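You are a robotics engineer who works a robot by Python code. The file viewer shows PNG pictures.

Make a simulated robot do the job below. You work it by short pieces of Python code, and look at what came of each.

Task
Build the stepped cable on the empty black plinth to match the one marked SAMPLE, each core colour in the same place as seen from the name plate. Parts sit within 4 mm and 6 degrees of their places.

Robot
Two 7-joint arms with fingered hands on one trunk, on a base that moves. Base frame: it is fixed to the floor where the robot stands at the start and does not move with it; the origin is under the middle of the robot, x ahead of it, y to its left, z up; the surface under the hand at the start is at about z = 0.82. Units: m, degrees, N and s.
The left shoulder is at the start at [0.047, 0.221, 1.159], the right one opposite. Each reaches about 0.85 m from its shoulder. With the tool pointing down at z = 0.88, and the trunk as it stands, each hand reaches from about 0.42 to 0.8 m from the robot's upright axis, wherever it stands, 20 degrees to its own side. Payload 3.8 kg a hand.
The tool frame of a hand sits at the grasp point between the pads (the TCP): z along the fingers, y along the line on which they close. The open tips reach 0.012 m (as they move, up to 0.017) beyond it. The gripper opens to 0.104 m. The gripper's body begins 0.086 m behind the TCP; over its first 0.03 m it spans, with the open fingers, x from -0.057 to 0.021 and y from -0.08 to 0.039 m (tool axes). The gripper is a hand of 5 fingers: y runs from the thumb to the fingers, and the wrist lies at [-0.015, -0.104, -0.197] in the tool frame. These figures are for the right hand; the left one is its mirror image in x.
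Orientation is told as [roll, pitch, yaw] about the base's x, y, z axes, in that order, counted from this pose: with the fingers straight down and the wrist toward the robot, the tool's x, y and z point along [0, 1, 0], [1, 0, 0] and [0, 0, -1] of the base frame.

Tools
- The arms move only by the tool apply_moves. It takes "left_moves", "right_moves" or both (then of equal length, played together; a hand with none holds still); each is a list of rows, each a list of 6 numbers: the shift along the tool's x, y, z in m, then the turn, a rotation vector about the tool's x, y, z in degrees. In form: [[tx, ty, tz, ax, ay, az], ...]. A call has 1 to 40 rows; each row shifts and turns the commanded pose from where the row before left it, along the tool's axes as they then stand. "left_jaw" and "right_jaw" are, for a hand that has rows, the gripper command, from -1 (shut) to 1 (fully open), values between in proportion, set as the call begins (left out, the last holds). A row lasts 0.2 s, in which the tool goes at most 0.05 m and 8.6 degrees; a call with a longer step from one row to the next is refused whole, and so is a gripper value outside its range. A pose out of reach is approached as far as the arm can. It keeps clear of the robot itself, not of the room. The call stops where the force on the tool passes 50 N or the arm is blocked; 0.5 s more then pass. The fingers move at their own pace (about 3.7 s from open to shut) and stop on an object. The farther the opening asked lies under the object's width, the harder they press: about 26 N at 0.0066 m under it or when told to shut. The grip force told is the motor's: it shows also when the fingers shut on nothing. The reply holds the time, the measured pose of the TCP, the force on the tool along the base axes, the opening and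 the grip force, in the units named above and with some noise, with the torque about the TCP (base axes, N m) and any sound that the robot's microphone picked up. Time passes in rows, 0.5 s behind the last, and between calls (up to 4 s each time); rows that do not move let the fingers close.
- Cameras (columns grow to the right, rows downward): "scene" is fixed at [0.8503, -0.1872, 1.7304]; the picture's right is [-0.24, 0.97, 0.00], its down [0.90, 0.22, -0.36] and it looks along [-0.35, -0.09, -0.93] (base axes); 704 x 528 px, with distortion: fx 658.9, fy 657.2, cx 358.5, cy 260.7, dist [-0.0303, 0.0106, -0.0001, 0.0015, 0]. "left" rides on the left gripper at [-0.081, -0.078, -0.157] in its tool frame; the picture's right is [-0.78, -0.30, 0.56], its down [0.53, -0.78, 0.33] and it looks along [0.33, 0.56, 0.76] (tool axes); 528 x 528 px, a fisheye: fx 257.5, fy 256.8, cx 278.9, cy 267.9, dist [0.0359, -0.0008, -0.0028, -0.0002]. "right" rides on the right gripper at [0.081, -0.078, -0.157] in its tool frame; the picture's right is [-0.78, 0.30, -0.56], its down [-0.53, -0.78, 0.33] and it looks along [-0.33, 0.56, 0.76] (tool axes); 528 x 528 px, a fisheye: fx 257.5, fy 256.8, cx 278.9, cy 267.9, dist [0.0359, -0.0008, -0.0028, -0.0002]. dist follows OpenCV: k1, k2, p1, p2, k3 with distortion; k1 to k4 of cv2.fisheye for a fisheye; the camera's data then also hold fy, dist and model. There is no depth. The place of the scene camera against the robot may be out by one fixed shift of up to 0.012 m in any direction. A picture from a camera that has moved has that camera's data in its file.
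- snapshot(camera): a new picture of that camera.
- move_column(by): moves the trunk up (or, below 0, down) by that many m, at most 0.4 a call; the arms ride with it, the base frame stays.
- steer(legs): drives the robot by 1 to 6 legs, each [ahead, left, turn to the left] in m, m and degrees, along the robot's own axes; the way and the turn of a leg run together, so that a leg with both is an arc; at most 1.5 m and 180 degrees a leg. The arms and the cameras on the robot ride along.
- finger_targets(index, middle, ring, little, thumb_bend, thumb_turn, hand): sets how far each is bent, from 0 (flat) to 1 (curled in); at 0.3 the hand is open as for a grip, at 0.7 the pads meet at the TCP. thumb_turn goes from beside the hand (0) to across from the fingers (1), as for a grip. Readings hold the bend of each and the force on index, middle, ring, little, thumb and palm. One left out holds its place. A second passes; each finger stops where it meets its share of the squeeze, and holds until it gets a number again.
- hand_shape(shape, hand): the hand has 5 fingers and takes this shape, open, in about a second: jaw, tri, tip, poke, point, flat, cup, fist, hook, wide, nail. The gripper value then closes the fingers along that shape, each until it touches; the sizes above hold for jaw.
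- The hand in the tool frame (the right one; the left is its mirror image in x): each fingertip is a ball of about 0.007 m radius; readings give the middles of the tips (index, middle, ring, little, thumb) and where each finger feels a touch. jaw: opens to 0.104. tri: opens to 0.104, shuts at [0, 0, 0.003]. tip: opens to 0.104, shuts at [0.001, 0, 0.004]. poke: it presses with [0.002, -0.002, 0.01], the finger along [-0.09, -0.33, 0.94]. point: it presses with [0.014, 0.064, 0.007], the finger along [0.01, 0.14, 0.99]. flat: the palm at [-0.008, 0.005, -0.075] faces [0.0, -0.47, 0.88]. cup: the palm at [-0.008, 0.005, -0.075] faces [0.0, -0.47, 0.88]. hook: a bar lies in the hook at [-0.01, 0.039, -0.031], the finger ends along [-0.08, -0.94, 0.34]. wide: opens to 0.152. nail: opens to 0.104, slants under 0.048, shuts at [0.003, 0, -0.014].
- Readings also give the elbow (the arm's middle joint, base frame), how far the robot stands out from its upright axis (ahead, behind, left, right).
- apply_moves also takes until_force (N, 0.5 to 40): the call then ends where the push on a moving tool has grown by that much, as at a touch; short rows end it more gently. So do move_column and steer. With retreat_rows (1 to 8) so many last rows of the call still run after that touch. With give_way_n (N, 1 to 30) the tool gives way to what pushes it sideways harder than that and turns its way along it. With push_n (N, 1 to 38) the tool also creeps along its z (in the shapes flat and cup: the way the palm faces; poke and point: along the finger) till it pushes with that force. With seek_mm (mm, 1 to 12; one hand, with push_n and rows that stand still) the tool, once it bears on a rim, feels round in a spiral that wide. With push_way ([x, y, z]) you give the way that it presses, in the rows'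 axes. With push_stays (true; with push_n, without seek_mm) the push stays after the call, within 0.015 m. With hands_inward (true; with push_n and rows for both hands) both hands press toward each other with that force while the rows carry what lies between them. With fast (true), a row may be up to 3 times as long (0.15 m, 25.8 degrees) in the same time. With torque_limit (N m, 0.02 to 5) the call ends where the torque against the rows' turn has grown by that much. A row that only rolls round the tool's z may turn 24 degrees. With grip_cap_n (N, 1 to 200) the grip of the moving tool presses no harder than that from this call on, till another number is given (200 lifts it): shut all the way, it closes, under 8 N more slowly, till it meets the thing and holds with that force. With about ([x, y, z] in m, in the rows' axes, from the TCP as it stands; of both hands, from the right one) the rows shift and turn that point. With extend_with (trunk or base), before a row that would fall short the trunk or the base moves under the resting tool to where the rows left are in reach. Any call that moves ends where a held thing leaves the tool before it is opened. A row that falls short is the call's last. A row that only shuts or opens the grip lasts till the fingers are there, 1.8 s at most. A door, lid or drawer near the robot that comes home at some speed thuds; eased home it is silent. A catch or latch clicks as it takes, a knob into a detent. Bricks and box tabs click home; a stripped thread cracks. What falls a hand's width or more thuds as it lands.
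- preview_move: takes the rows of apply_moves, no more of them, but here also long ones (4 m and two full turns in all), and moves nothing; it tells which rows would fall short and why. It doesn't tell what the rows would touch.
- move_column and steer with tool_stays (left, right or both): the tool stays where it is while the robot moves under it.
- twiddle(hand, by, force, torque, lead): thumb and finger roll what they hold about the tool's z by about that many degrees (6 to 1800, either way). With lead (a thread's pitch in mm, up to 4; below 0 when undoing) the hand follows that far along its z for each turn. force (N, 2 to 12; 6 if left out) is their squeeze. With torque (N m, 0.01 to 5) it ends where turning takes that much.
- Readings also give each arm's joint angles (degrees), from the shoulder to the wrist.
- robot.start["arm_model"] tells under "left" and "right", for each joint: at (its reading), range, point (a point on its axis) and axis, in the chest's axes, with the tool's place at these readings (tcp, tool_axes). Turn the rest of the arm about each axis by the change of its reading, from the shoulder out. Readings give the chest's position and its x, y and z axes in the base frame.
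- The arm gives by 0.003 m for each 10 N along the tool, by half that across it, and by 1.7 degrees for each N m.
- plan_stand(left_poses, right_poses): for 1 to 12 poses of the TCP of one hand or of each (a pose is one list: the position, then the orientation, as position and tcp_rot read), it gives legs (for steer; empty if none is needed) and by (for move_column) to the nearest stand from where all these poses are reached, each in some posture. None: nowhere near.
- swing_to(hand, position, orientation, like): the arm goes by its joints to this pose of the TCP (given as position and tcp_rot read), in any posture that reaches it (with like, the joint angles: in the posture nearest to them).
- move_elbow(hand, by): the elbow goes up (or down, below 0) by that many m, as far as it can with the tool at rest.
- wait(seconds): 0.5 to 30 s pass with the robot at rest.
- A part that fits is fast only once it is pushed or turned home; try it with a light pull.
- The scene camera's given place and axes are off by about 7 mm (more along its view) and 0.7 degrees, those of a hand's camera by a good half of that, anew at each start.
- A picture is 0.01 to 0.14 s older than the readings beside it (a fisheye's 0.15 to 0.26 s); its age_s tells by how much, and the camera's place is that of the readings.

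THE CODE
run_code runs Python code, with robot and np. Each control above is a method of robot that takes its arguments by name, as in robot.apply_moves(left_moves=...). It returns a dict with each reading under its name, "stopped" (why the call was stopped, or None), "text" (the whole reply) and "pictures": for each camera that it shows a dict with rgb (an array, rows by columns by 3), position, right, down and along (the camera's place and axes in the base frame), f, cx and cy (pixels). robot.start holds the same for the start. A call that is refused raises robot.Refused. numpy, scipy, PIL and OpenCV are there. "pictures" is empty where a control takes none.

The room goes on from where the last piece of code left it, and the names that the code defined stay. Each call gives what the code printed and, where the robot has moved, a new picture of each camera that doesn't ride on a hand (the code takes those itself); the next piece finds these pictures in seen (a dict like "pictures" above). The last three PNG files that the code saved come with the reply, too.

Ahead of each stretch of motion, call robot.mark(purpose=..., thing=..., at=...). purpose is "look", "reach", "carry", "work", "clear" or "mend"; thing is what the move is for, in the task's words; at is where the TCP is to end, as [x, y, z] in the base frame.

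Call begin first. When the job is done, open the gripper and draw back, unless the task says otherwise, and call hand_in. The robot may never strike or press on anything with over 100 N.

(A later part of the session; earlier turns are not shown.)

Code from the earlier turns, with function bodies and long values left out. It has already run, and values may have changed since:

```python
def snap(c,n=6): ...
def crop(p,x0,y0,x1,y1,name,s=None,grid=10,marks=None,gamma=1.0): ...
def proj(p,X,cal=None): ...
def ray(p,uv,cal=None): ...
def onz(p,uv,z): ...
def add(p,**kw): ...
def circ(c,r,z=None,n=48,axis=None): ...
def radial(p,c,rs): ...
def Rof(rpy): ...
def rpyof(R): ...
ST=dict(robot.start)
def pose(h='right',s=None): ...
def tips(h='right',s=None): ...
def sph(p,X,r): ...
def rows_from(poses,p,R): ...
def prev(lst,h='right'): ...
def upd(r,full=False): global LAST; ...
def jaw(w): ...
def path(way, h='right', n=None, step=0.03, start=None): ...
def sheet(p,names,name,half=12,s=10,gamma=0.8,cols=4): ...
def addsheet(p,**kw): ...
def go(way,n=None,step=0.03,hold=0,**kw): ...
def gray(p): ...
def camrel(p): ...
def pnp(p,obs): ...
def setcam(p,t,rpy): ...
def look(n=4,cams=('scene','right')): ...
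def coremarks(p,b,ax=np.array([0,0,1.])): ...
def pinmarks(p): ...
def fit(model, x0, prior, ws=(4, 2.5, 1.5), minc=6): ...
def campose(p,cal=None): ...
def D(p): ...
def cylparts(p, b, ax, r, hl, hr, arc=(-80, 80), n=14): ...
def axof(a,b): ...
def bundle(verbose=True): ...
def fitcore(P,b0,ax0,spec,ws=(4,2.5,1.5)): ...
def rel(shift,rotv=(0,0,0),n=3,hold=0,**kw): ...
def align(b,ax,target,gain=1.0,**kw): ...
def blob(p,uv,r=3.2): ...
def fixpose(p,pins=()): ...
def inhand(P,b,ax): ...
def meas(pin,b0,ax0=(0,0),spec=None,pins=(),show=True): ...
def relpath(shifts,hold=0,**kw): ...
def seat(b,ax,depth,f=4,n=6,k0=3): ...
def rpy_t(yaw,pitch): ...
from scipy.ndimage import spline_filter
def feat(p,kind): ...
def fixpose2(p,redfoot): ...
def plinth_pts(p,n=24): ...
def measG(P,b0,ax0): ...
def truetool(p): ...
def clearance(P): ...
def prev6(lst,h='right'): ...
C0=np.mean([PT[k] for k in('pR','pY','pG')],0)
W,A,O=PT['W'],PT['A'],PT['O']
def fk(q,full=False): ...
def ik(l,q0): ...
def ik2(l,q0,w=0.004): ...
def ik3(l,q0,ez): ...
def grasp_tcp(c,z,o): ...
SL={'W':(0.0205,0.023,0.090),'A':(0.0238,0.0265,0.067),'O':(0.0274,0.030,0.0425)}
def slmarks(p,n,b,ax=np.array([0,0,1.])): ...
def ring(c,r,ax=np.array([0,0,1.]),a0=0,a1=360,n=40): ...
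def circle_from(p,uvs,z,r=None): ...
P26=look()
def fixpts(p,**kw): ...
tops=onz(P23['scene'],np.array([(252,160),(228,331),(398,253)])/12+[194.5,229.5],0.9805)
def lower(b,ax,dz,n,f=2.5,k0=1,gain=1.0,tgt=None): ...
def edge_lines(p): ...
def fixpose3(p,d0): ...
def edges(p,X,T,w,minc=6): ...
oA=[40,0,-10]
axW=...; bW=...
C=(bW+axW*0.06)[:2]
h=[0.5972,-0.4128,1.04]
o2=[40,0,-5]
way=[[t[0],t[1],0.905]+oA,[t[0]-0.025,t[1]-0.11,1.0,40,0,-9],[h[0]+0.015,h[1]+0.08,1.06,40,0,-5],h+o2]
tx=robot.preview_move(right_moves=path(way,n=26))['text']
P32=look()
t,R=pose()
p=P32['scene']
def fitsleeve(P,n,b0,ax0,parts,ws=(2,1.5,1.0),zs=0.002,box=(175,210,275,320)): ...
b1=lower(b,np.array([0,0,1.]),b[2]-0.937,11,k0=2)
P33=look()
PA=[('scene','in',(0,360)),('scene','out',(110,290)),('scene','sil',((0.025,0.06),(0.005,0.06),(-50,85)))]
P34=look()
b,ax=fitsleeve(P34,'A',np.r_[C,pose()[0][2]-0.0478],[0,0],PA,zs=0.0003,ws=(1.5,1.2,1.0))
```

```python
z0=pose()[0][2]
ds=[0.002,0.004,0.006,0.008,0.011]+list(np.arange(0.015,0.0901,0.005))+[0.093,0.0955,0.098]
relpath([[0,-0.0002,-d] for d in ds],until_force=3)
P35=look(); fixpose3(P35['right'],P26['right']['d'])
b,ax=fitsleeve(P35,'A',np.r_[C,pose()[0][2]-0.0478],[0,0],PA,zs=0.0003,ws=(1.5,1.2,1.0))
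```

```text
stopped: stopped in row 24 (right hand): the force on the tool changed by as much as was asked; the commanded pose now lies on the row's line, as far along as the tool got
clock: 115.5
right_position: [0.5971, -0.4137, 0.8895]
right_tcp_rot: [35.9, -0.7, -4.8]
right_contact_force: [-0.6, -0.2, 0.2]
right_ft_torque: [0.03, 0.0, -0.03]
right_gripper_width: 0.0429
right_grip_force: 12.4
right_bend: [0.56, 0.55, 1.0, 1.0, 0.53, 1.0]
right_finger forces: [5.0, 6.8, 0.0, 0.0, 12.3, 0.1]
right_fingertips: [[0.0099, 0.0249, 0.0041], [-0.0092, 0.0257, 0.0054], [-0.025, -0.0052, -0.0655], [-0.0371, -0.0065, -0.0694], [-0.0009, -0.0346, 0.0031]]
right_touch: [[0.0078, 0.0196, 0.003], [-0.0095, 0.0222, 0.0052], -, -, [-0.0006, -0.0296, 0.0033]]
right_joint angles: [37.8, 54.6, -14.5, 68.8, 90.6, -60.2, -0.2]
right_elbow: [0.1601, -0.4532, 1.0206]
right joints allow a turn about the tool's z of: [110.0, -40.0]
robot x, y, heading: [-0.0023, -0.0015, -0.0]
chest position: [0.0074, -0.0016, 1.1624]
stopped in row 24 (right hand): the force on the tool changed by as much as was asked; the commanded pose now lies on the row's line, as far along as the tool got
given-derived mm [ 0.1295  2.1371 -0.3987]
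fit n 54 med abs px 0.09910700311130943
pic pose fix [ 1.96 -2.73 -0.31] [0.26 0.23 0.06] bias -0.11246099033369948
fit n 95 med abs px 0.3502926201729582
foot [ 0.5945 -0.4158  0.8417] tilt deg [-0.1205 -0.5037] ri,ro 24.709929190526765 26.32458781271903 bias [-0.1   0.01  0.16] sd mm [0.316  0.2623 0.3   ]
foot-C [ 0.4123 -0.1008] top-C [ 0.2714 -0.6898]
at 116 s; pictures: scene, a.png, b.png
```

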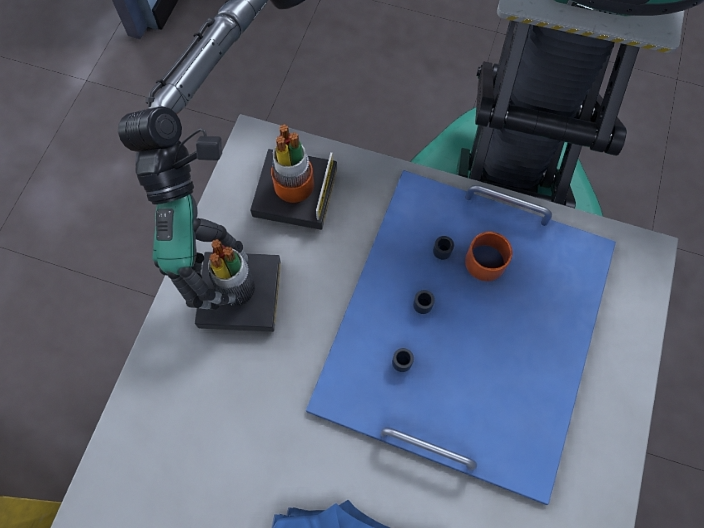

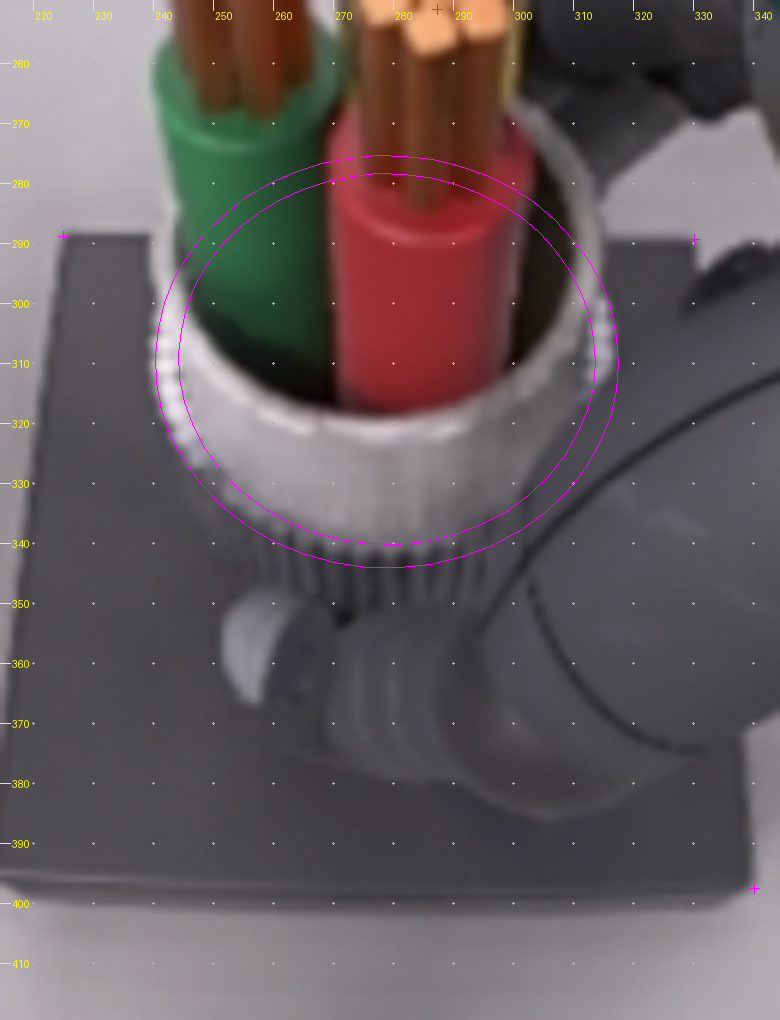

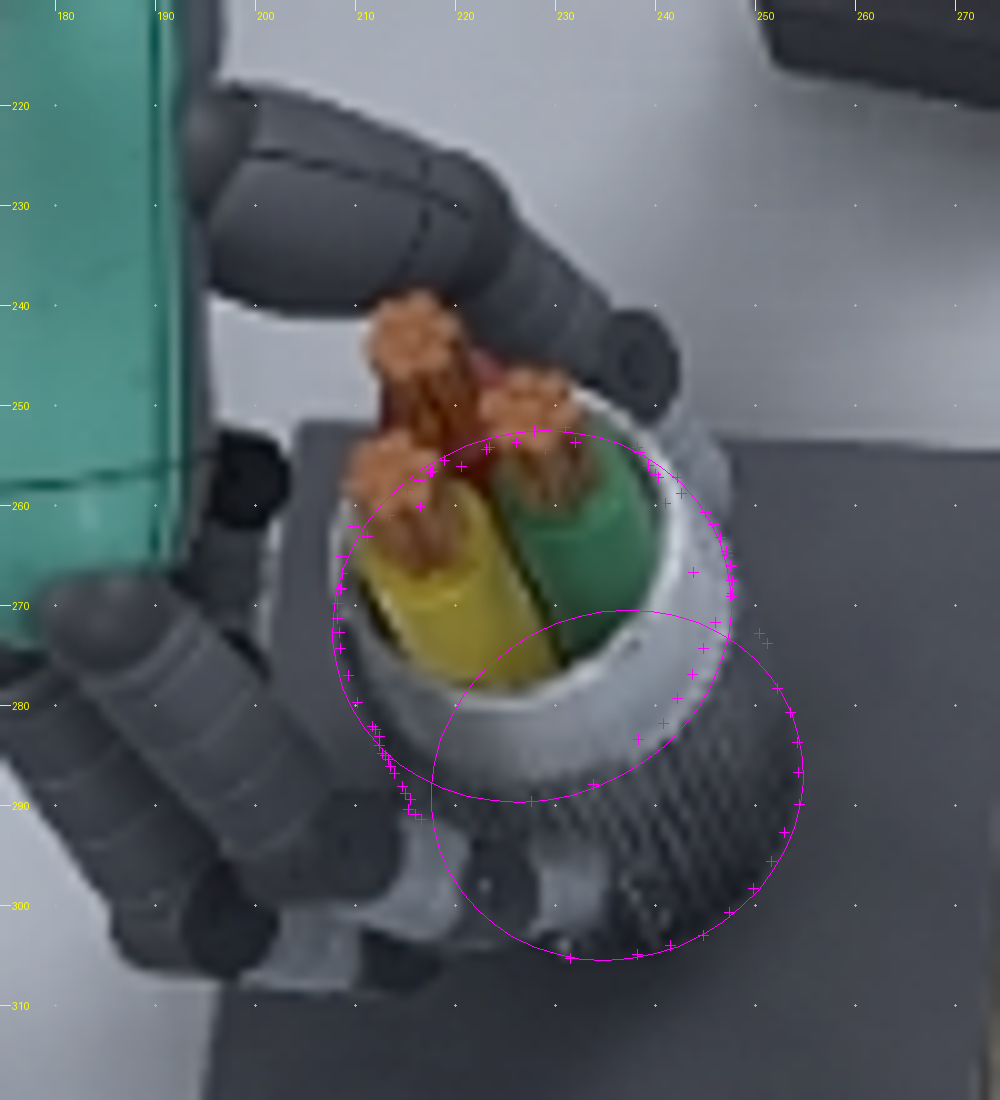

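```python
t,R=pose()
robot.mark(purpose='clear',thing='steel armour sleeve',at=[t[0],t[1],1.02])
upd(robot.apply_moves(right_moves=[[0]*6],right_jaw=jaw(0.086)))
assert ST['right_gripper_width']>0.07
oO=[42,0,12]; g=grasp_tcp(O+[0.001,0.0045,0],0.856,oO)
robot.mark(purpose='reach',thing='orange outer sheath',at=g.tolist())
t,R=pose(); o=list(ST['right_tcp_rot'])
way=[[t[0]-0.002,t[1],1.01]+o,[t[0]-0.025,t[1]+0.08,1.05,39,0,0],[g[0]+0.018,g[1]-0.035,0.99,42,0,11],[g[0],g[1],0.897]+oO]
tx=robot.preview_move(right_moves=path(way,n=28))['text']; print(tx)
assert 'every row' in tx
go(way,n=28,hold=1)
P36=look()
p=P36['right']; crop(p,200,240,350,400,'a.png',marks=slmarks(p,'O',np.r_[O[:2],0.8259])+[sph(p,X,0.007) for X in tips()[[0,1,4]]],gamma=.8)
p=P36['scene']; crop(p,190,230,280,320,'b.png',s=12,marks=slmarks(p,'A',np.r_[C,0.8416])[:2]+pinmarks(p)[3:],gamma=.7)
```

```text
stopped: None
clock: 117.2
right_position: [0.597, -0.4134, 0.8891]
right_tcp_rot: [35.9, -0.7, -5.0]
right_contact_force: [-0.1, -0.4, -0.2]
right_mean force: [-0.01, -0.01, 0.02]
right_ft_torque: [0.03, -0.01, 0.01]
right_gripper_width: 0.0863
right_grip_force: 0.1
right_bend: [0.37, 0.37, 0.95, 0.97, 0.37, 0.98]
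right_finger forces: [0.1, 0.0, 0.1, 0.0, 0.0, 0.0]
right_fingertips: [[0.0075, 0.0499, 0.0036], [-0.009, 0.0502, 0.0041], [-0.0249, -0.0073, -0.056], [-0.0376, -0.0083, -0.0629], [-0.0003, -0.0513, 0.0036]]
right_joint angles: [37.6, 54.6, -14.4, 68.9, 90.6, -60.0, -0.3]
right_elbow: [0.1601, -0.4532, 1.0206]
right joints allow a turn about the tool's z of: [110.0, -40.0]
robot x, y, heading: [-0.0023, -0.0015, -0.0]
chest position: [0.0074, -0.0015, 1.1624]
every row is in reach
right fingertips at the last pose, as now bent (base frame): [[0.505, -0.057, 0.9], [0.508, -0.069, 0.889], [0.463, -0.132, 0.922], [0.465, -0.145, 0.92], [0.408, -0.084, 0.895]]
stopped: None
clock: 123.4
right_position: [0.4587, -0.0745, 0.897]
right_tcp_rot: [42.0, 0.0, 11.8]
right_contact_force: [0.5, 0.5, -0.4]
right_ft_torque: [-0.02, -0.01, -0.01]
right_gripper_width: 0.0863
right_grip_force: 0.0
right_bend: [0.37, 0.37, 0.95, 0.96, 0.37, 0.98]
right_finger forces: [0.0, 0.0, 0.0, 0.1, 0.1, 0.0]
right_fingertips: [[0.0075, 0.0499, 0.0036], [-0.009, 0.0502, 0.0041], [-0.025, -0.0072, -0.0559], [-0.0363, -0.0079, -0.0616], [-0.0003, -0.0513, 0.0036]]
right_joint angles: [25.2, 51.0, -29.5, 120.6, 65.8, -50.1, 42.5]
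right_elbow: [0.1299, -0.4368, 0.9784]
right joints allow a turn about the tool's z of: [140.0, -190.0]
robot x, y, heading: [-0.0023, -0.0015, -0.0]
chest position: [0.0075, -0.0002, 1.1619]
given-derived mm [-0.1479 -1.7818 -0.8079]
at 123 s; pictures: scene, a.png, b.png
```

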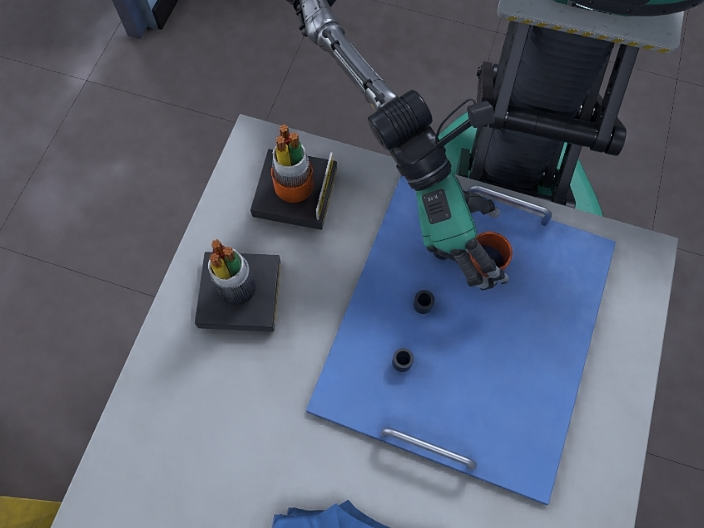

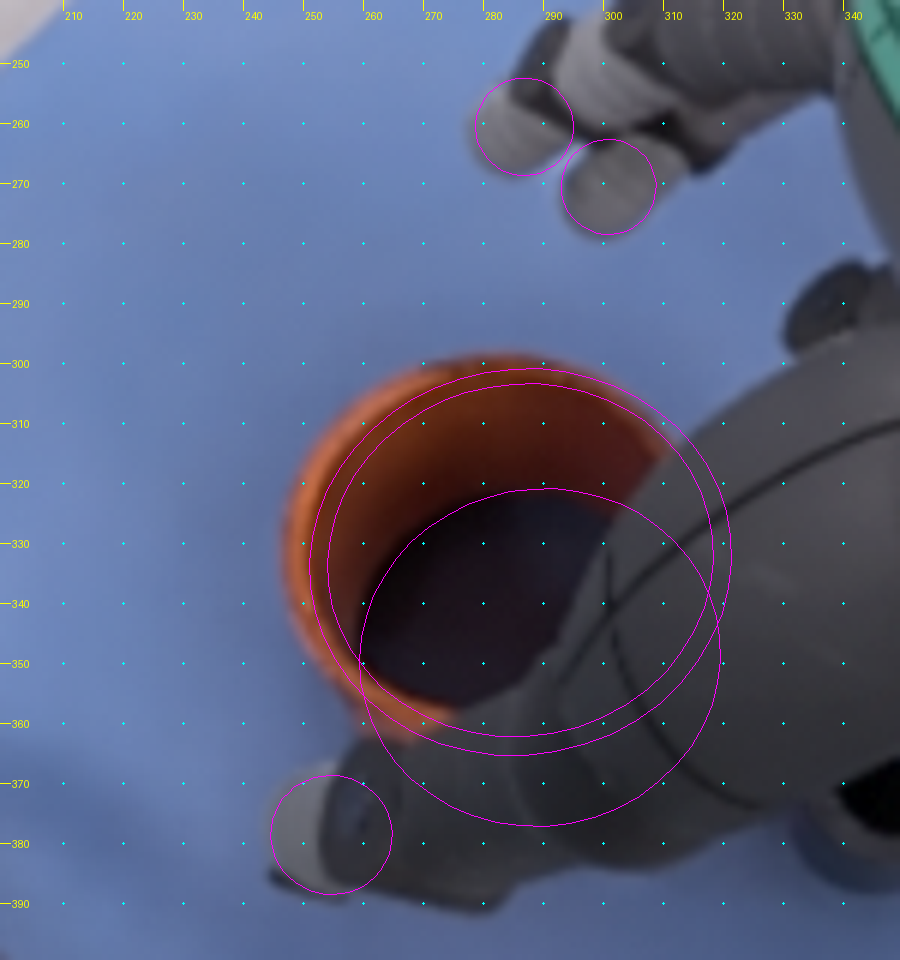

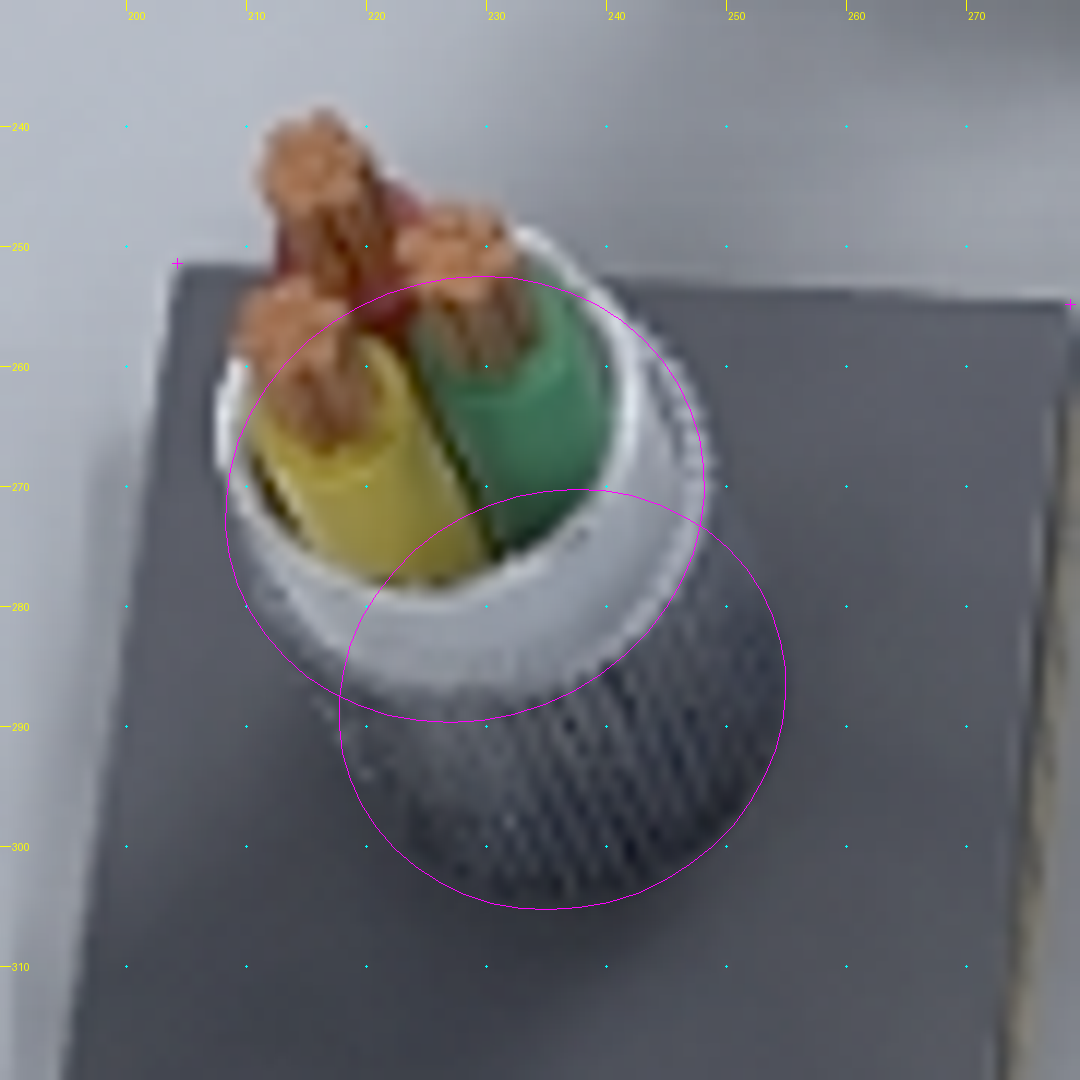

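```python
P36s={'scene':snap('scene',10),'right':P36['right']}; P36s['scene']['cam']='scene'
def fitstand(p,n,c0,parts,ws=(1.5,1.2,1.0)):
    ri,ro,h=SL[n]; ax=np.array([0,0,1.])
    def model(x):
        b=np.r_[x[:2],0.8416]; out=[]
        for kind,a in parts:
            X,T=ring(b+ax*h,ro+x[2],ax,*a) if kind=='out' else cylparts(p,b,ax,ro+x[2],*a)
            out.append((p,D(p),X,T,0))
        return out
    x,sd,mk=fit(model,np.r_[c0,0],[.01,.01,.0002],ws,minc=3); print(n,x[:2],'off pins centre mm',(x[:2]-C0[:2])*1000,'r',(ro+x[2])*1000,'sd',sd*1000); return x[:2],mk['scene']
SL['A']=(0.0238,0.0263,0.067)
cA2,mk=fitstand(P36s['scene'],'A',C,[('out',(110,160,12)),('sil',((0.02,0.06),(0.02,0.06),(-80,80)))])
p=P36s['scene']; crop(p,190,230,280,320,'c.png',s=12,marks=slmarks(p,'A',np.r_[cA2,0.8416])[:2]+mk,gamma=.7)
px=np.array([(282,545),(500,352),(680,443),(340,418),(325,675),(600,378),(410,368)])/6+[199.5,239.5]
cO,e=circle_from(P36['right'],px,0.8683); print(cO,e)
g=grasp_tcp(cO+[-0.001,-0.0005,0],0.8565,oO)
upd(robot.apply_moves(right_moves=path([[g[0],g[1],0.88]+oO,list(g)+oO],n=7),until_force=5))
assert ST['stopped'] is None
upd(robot.apply_moves(right_moves=[[0]*6]*2,right_jaw=-1,grip_cap_n=12))
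P37=look()
p=P37['right']; crop(p,200,230,360,400,'a.png',marks=slmarks(p,'O',[cO[0],cO[1],0.8259])+[sph(p,X,0.007) for X in tips()[[0,1,4]]],gamma=.8)
```

```text
fit n 46 med abs px 0.17762667319030676
A [ 0.5932 -0.4151] off pins centre mm [-1.1781 -0.9849] r 26.19301491927291 sd [0.1735 0.183  0.1003]
[ 0.4588 -0.0733  0.0306] 0.0005212068263791836
stopped: None
clock: 125.7
right_position: [0.4578, -0.0762, 0.8568]
right_tcp_rot: [41.9, 0.0, 12.4]
right_contact_force: [0.8, 0.4, 0.2]
right_ft_torque: [-0.04, 0.01, 0.03]
right_gripper_width: 0.0863
right_grip_force: 0.1
right_bend: [0.37, 0.37, 0.95, 0.96, 0.37, 0.98]
right_finger forces: [0.0, 0.0, 0.0, 0.1, 0.0, 0.0]
right_fingertips: [[0.0075, 0.0499, 0.0036], [-0.009, 0.0502, 0.0041], [-0.025, -0.0072, -0.0559], [-0.0363, -0.0079, -0.0616], [-0.0003, -0.0513, 0.0036]]
right_joint angles: [22.0, 50.0, -31.4, 116.8, 65.5, -45.6, 37.3]
right_elbow: [0.1251, -0.4363, 0.9689]
right joints allow a turn about the tool's z of: [140.0, -190.0]
robot x, y, heading: [-0.0023, -0.0015, -0.0]
chest position: [0.0075, -0.0002, 1.1619]
stopped: None
clock: 128.0
right_position: [0.4579, -0.0763, 0.857]
right_tcp_rot: [41.9, 0.0, 12.4]
right_contact_force: [-0.2, -0.2, -0.4]
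right_mean force: [0.02, 0.14, 0.08]
right_ft_torque: [-0.01, -0.01, -0.01]
right_gripper_width: 0.0527
right_grip_force: 12.2
right_bend: [0.51, 0.51, 0.99, 1.0, 0.49, 1.0]
right_finger forces: [5.9, 6.1, 0.0, 0.0, 11.7, 0.0]
right_fingertips: [[0.009, 0.0322, 0.004], [-0.0077, 0.0321, 0.0042], [-0.0255, -0.007, -0.0607], [-0.0354, -0.0082, -0.0672], [0.0001, -0.0373, 0.0038]]
right_touch: [[0.0074, 0.0271, 0.0033], [-0.007, 0.0267, 0.005], -, -, [0.0004, -0.0317, 0.003]]
right_joint angles: [22.0, 50.0, -31.4, 116.9, 65.5, -45.6, 37.4]
right_elbow: [0.1251, -0.4363, 0.9689]
right joints allow a turn about the tool's z of: [140.0, -190.0]
robot x, y, heading: [-0.0023, -0.0015, -0.0]
chest position: [0.0075, -0.0003, 1.1619]
given-derived mm [-1.1107 -0.9717 -0.4853]
at 128 s; pictures: scene, c.png, a.png
```

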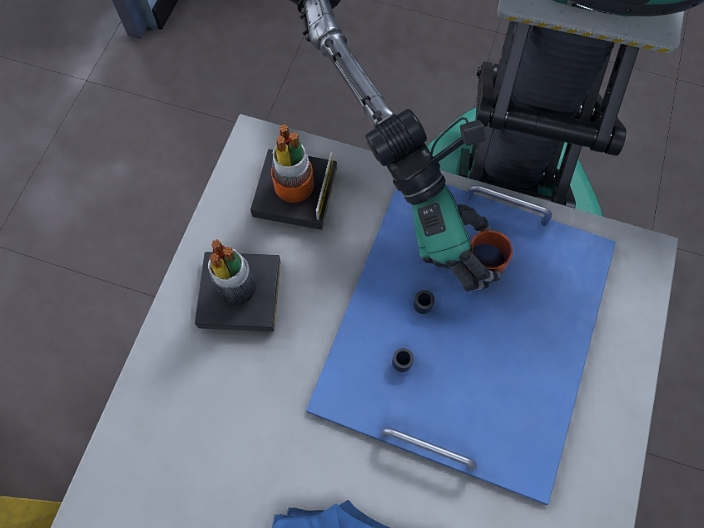

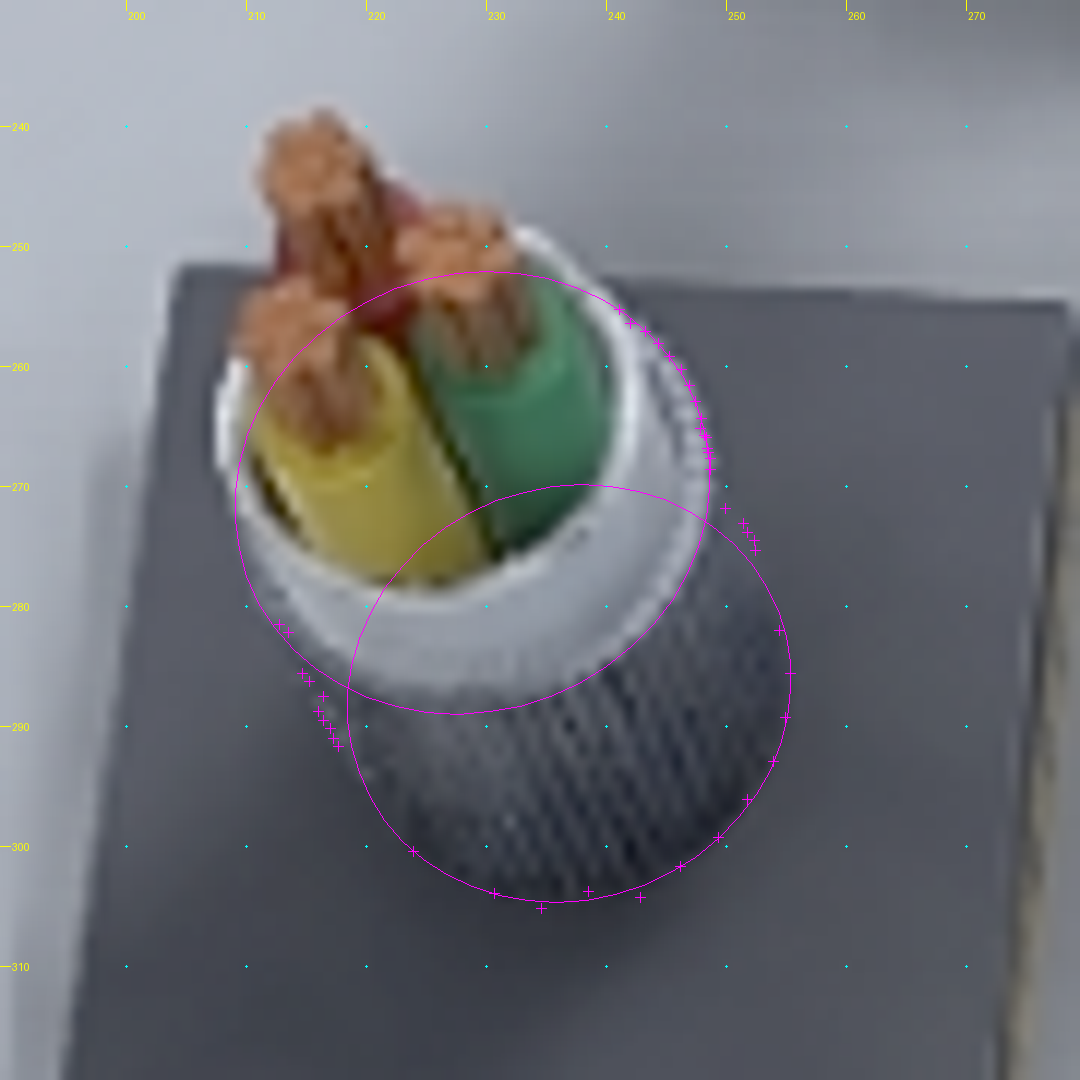

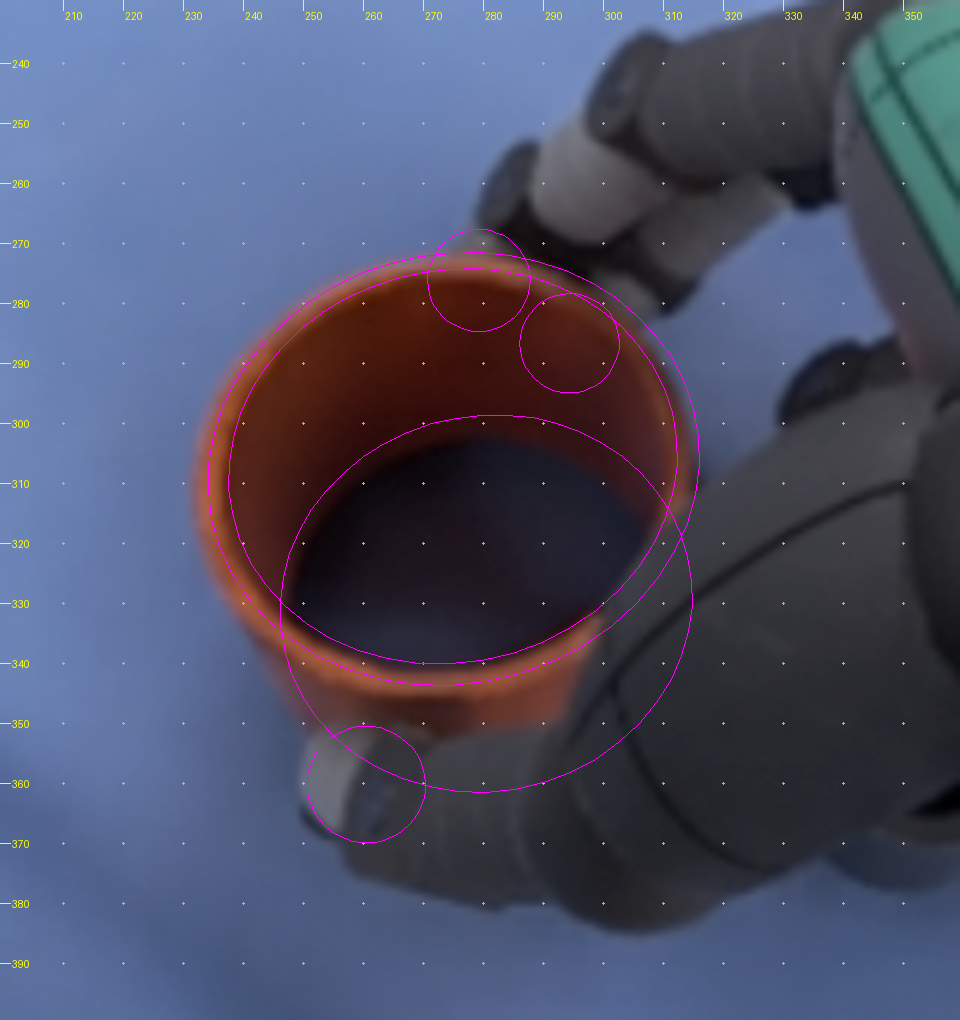

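```python
C=cA2.copy()
t,R=pose(); h=[0.5942,-0.416,1.023]; o2=[42,0,-5]
robot.mark(purpose='carry',thing='orange outer sheath',at=[h[0],h[1],0.873])
way=[[t[0],t[1],0.89]+oO,[t[0]+0.02,t[1]-0.04,1.0,42,0,11],[h[0]-0.025,h[1]+0.075,1.055,42,0,-2],h+o2]
tx=robot.preview_move(right_moves=path(way,n=26))['text']; print(tx)
assert 'every row' in tx
go(way,n=26,hold=2)
P38=look(); fixpose3(P38['right'],P26['right']['d'])
SL['O']=(0.0274,0.0302,0.0425)
PO=[('scene','out',(110,290)),('scene','inb',(160,290,16)),('scene','sil',(None,(0.005,0.04),(-15,85)))]
b,ax=fitsleeve(P38,'O',np.r_[C,pose()[0][2]-0.0312],[0,0],PO,zs=0.0003,ws=(3,2,1.2),box=(170,195,280,315))
```

```text
every row is in reach
right fingertips at the last pose, as now bent (base frame): [[0.627, -0.411, 1.026], [0.625, -0.423, 1.014], [0.582, -0.476, 1.051], [0.579, -0.488, 1.048], [0.557, -0.412, 1.02]]
stopped: None
clock: 133.9
right_position: [0.594, -0.4184, 1.0228]
right_tcp_rot: [42.0, -0.1, -5.2]
right_contact_force: [0.0, -0.4, -0.6]
right_mean force: [0.18, -0.15, -0.16]
right_ft_torque: [-0.02, -0.01, 0.0]
right_gripper_width: 0.0526
right_grip_force: 12.1
right_bend: [0.51, 0.51, 1.0, 1.0, 0.49, 1.0]
right_finger forces: [5.8, 6.0, 0.1, 0.0, 11.8, 0.0]
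right_fingertips: [[0.009, 0.0322, 0.004], [-0.0077, 0.0321, 0.0042], [-0.025, -0.0035, -0.0658], [-0.0363, -0.0056, -0.0693], [0.0001, -0.0373, 0.0038]]
right_touch: [[0.0068, 0.0271, 0.0024], [-0.0068, 0.0268, 0.0055], -, -, [0.0003, -0.0314, 0.003]]
right_joint angles: [49.2, 58.3, -12.1, 70.5, 92.9, -72.8, 10.0]
right_elbow: [0.1754, -0.4698, 1.059]
right joints allow a turn about the tool's z of: [110.0, -50.0]
robot x, y, heading: [-0.0023, -0.0015, -0.0]
chest position: [0.0075, -0.0003, 1.1622]
given-derived mm [-0.892  -0.0014  0.7287]
fit n 57 med abs px 0.08942758145279224
pic pose fix [ 1.   -3.12 -1.37] [0.29 0.22 0.03] bias -0.11410108111169276
fit n 86 med abs px 0.1509098562746482
foot [ 0.5927 -0.417   0.9916] tilt deg [-0.4022 -1.8889] ri,ro 27.21357539931294 30.02423737565894 bias [0.02 0.06 0.03] sd mm [0.2004 0.2027 0.2997]
foot-C [-0.5271 -1.844 ] top-C [-0.8253 -3.2444]
at 134 s; pictures: scene, a.png, b.png
```

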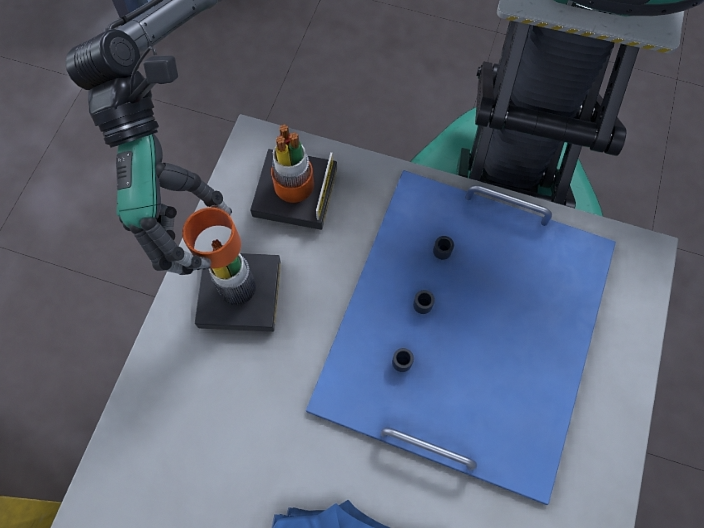

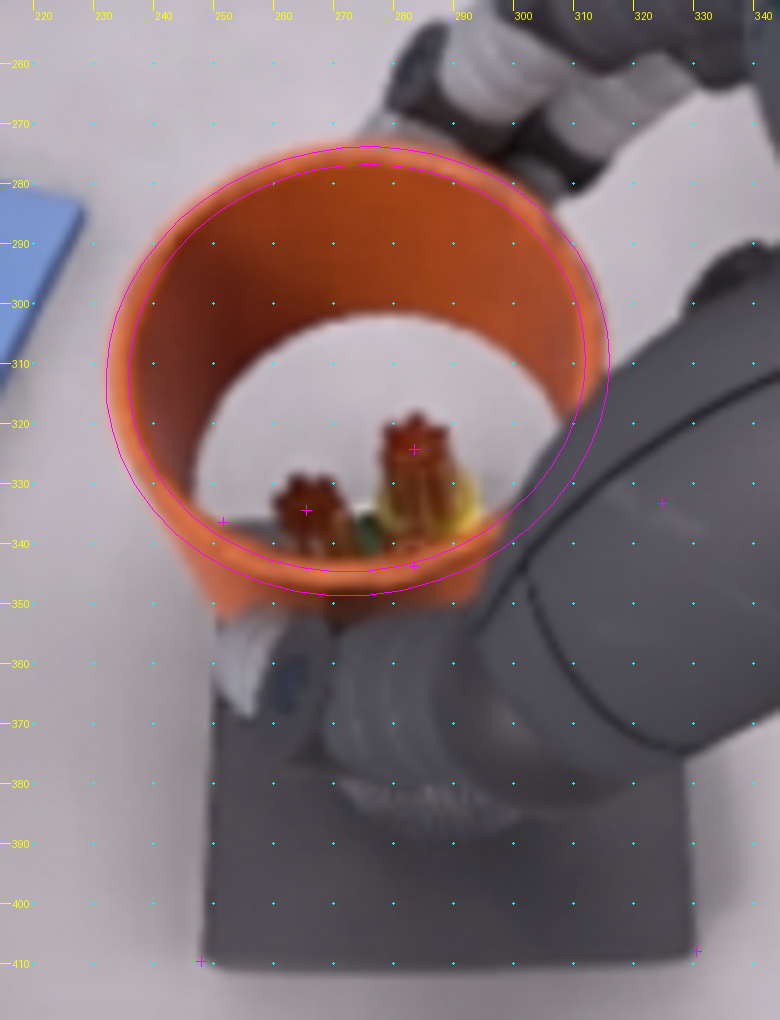

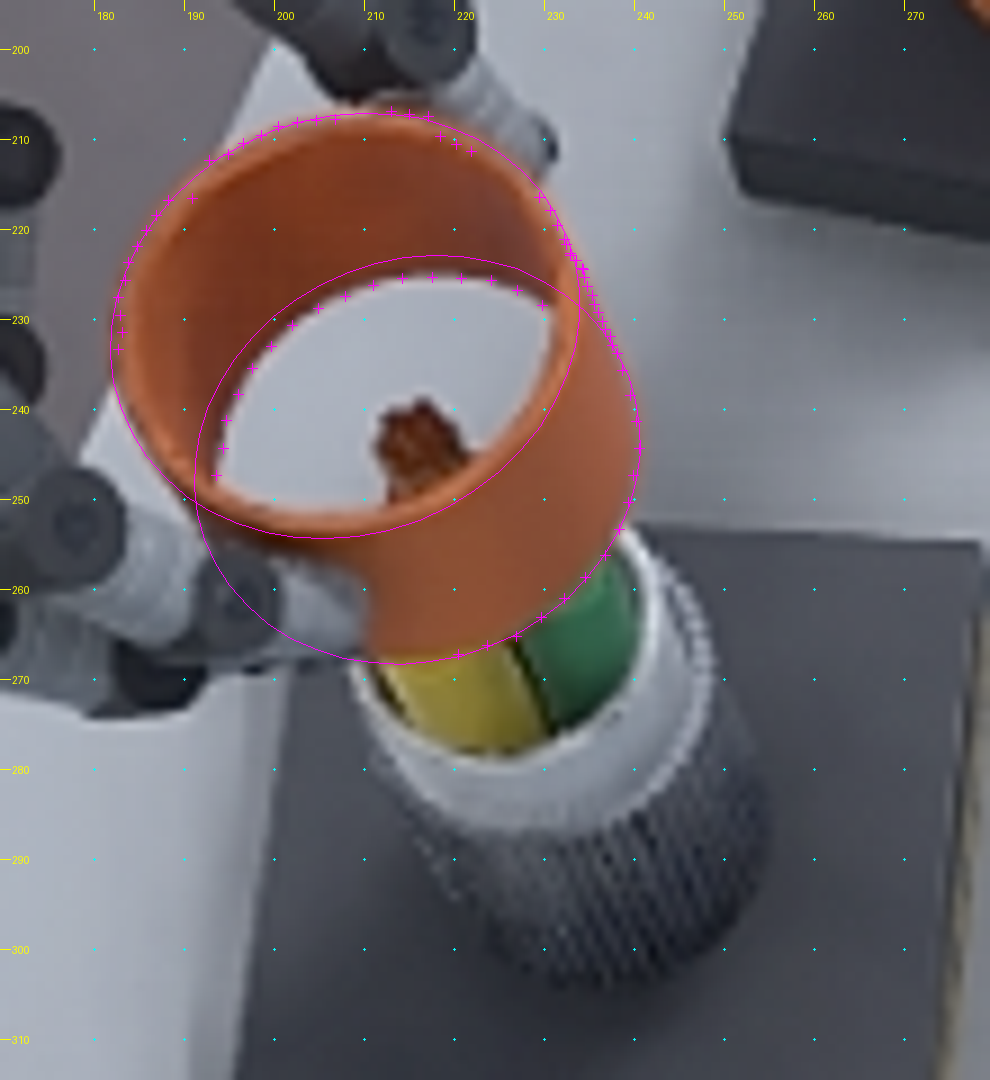

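```python
b1=lower(b,ax,b[2]-0.9138,16,k0=4,gain=0.9)
P39=look(); fixpose3(P39['right'],P26['right']['d'])
PO2=[('scene','out',(110,290)),('scene','sil',(None,(0.005,0.04),(-15,85)))]
b,ax=fitsleeve({'scene':feat(P39['scene'],'r'),'right':P39['right']},'O',np.r_[C,pose()[0][2]-0.0312],[0,0],PO2,zs=0.0003,ws=(3,2,1.2),box=(180,220,280,320))
b,ax=fitsleeve(P39,'O',b,ax[:2],PO2,zs=0.0003,ws=(1.5,1.2),box=(180,220,280,320))
```

```text
trim [0.7242 2.7698 0.    ] [-1.6991  0.3618  0.    ]
stopped: None
clock: 137.4
right_position: [0.5953, -0.4139, 0.9463]
right_tcp_rot: [40.6, -0.1, -5.2]
right_contact_force: [0.2, -0.5, 0.3]
right_ft_torque: [0.02, 0.03, 0.0]
right_gripper_width: 0.0526
right_grip_force: 12.3
right_bend: [0.51, 0.51, 1.0, 1.0, 0.49, 1.0]
right_finger forces: [5.8, 6.0, 0.1, 0.0, 11.7, 0.1]
right_fingertips: [[0.009, 0.0322, 0.004], [-0.0077, 0.0321, 0.0042], [-0.025, -0.0035, -0.0658], [-0.0363, -0.0056, -0.0693], [0.0001, -0.0373, 0.0038]]
right_touch: [[0.0063, 0.0277, 0.0023], [-0.0075, 0.0266, 0.0057], -, -, [0.0002, -0.0318, 0.0034]]
right_joint angles: [41.0, 56.4, -12.4, 69.6, 93.5, -65.6, 4.1]
right_elbow: [0.1623, -0.4605, 1.0373]
right joints allow a turn about the tool's z of: [110.0, -50.0]
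robot x, y, heading: [-0.0023, -0.0015, -0.0]
chest position: [0.0087, 0.0003, 1.1627]
given-derived mm [-0.6705 -0.1805 -1.8071]
fit n 57 med abs px 0.13363274121343313
pic pose fix [ 2.06 -4.15  1.23] [0.27 0.22 0.09] bias -0.04526962157381834
fit n 77 med abs px 0.09088632599219311
foot [ 0.5941 -0.414   0.9151] tilt deg [-0.5337 -0.0232] ri,ro 27.400000000000002 30.181253527454807 bias [-0.1   0.11] sd mm [0.3153 0.3068 0.2997]
foot-C [0.9259 1.1503] top-C [0.53   1.1331]
fit n 59 med abs px 0.1260441245847147
foot [ 0.5939 -0.4139  0.9151] tilt deg [ 0.9276 -0.3074] ri,ro 27.400000000000002 30.210999550508678 bias [ 0.   -0.01] sd mm [0.4134 0.4148 0.2998]
foot-C [0.7697 1.2232] top-C [1.4577 0.9953]
at 137 s; pictures: scene, a.png, b.png
```

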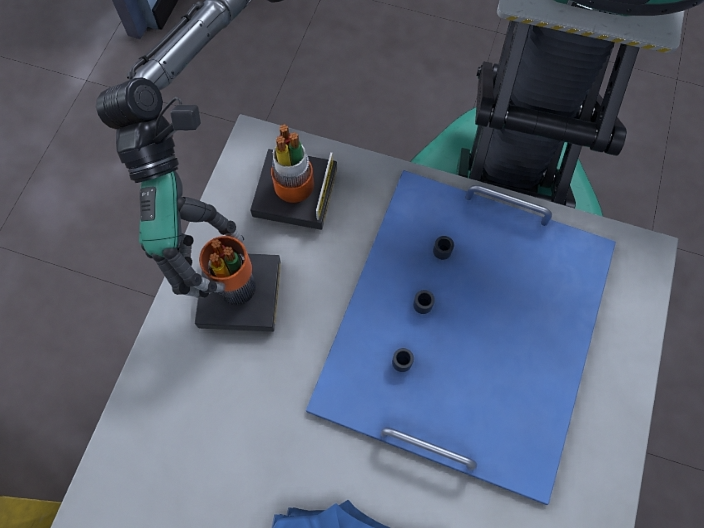

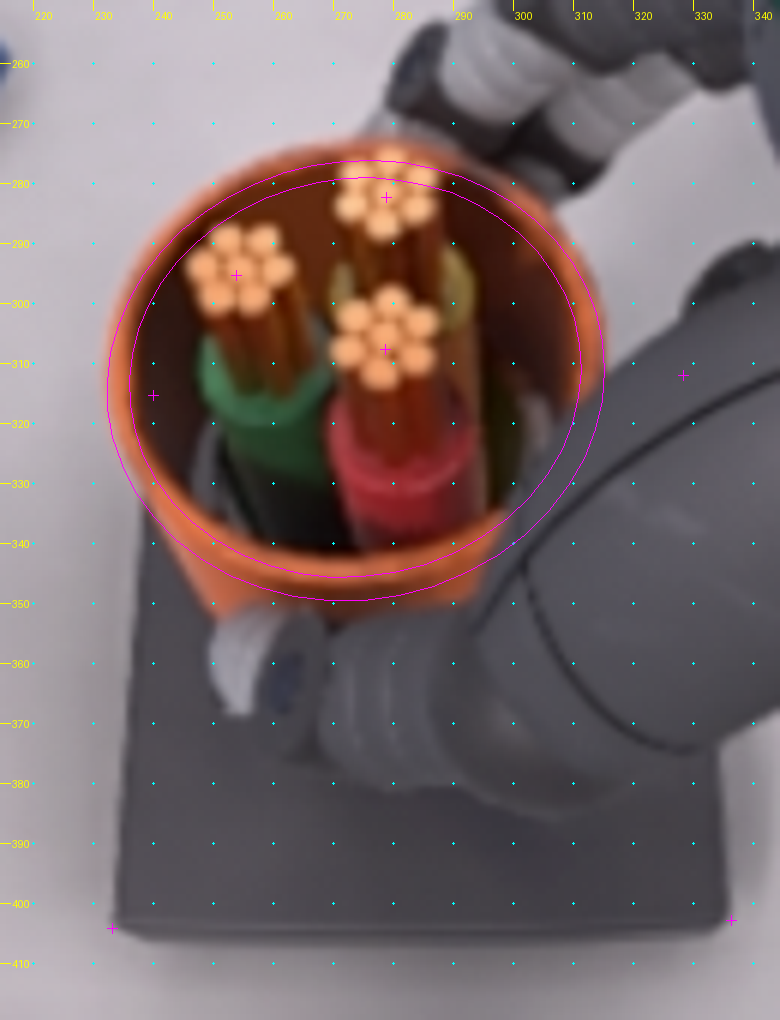

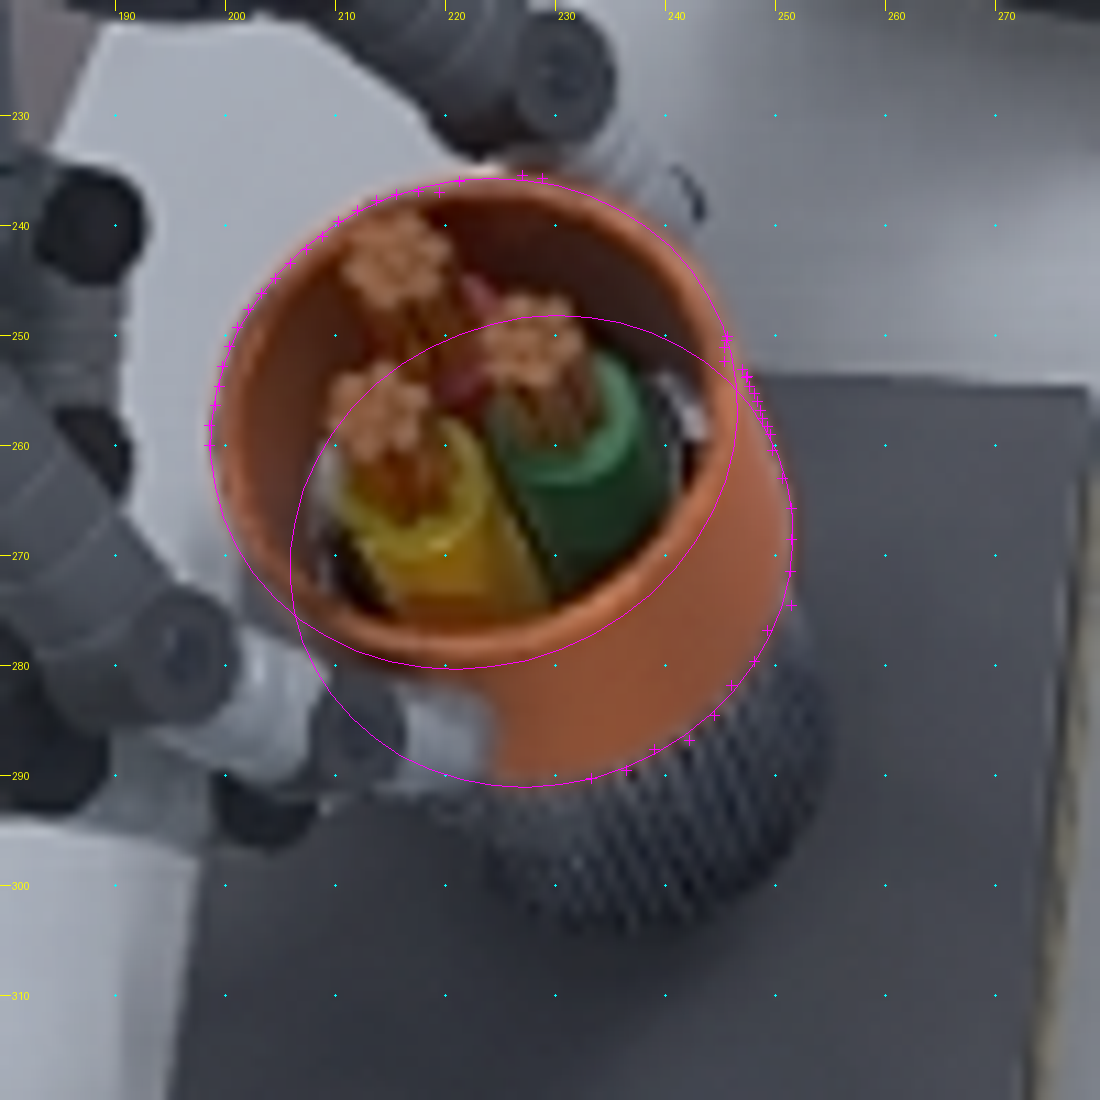

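```python
ds=[0.0015,0.0035,0.0055,0.0075,0.0095,0.012]+list(np.arange(0.016,0.0661,0.005))+[0.070,0.073,0.0755,0.078]
relpath([[-0.0009+0.0004*(d>0.05),-0.0011+0.0005*(d>0.05),-d] for d in ds],until_force=3)
P40=look(); fixpose3(P40['right'],P26['right']['d'])
b,ax=fitsleeve({'scene':feat(P40['scene'],'r'),'right':P40['right']},'O',np.r_[C,pose()[0][2]-0.0312],[0,0],[('scene','out',(110,150,10)),('scene','sil',(None,(0.005,0.04),(-15,85)))],zs=0.0003,ws=(2,1.2),box=(180,220,280,320))
```

```text
stopped: stopped in row 21 (right hand): the force on the tool changed by as much as was asked; the commanded pose now lies on the row's line, as far along as the tool got
clock: 142.4
right_position: [0.594, -0.4157, 0.8726]
right_tcp_rot: [40.5, -0.1, -5.2]
right_contact_force: [-0.5, -0.2, 1.1]
right_ft_torque: [0.01, 0.02, -0.01]
right_gripper_width: 0.0525
right_grip_force: 12.0
right_bend: [0.51, 0.51, 1.0, 1.0, 0.49, 1.0]
right_finger forces: [6.0, 6.6, 0.0, 0.0, 11.9, 0.1]
right_fingertips: [[0.009, 0.0322, 0.004], [-0.0077, 0.0321, 0.0042], [-0.025, -0.0035, -0.0658], [-0.0363, -0.0056, -0.0693], [0.0001, -0.0373, 0.0038]]
right_touch: [[0.007, 0.026, 0.0036], [-0.0072, 0.0271, 0.005], -, -, [-0.0005, -0.0321, 0.0028]]
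right_joint angles: [36.7, 51.7, -11.9, 63.8, 93.7, -61.3, -4.3]
right_elbow: [0.1633, -0.4471, 1.0119]
right joints allow a turn about the tool's z of: [110.0, -40.0]
robot x, y, heading: [-0.0023, -0.0015, -0.0]
chest position: [0.0084, 0.0005, 1.1627]
stopped in row 21 (right hand): the force on the tool changed by as much as was asked; the commanded pose now lies on the row's line, as far along as the tool got
given-derived mm [ 0.6024 -0.28   -1.5772]
fit n 52 med abs px 0.125125276186006
pic pose fix [ 2.22 -3.13 -1.21] [0.25 0.22 0.13] bias -0.11733709706937788
fit n 47 med abs px 0.06369622194229378
foot [ 0.593  -0.4157  0.8414] tilt deg [1.2453 2.1011] ri,ro 27.400000000000002 30.20341810911612 bias [-0.1  0.1] sd mm [0.3354 0.3985 0.2999]
foot-C [-0.1732 -0.5621] top-C [0.7496 0.995 ]
at 142 s; pictures: scene, a.png, b.png
```

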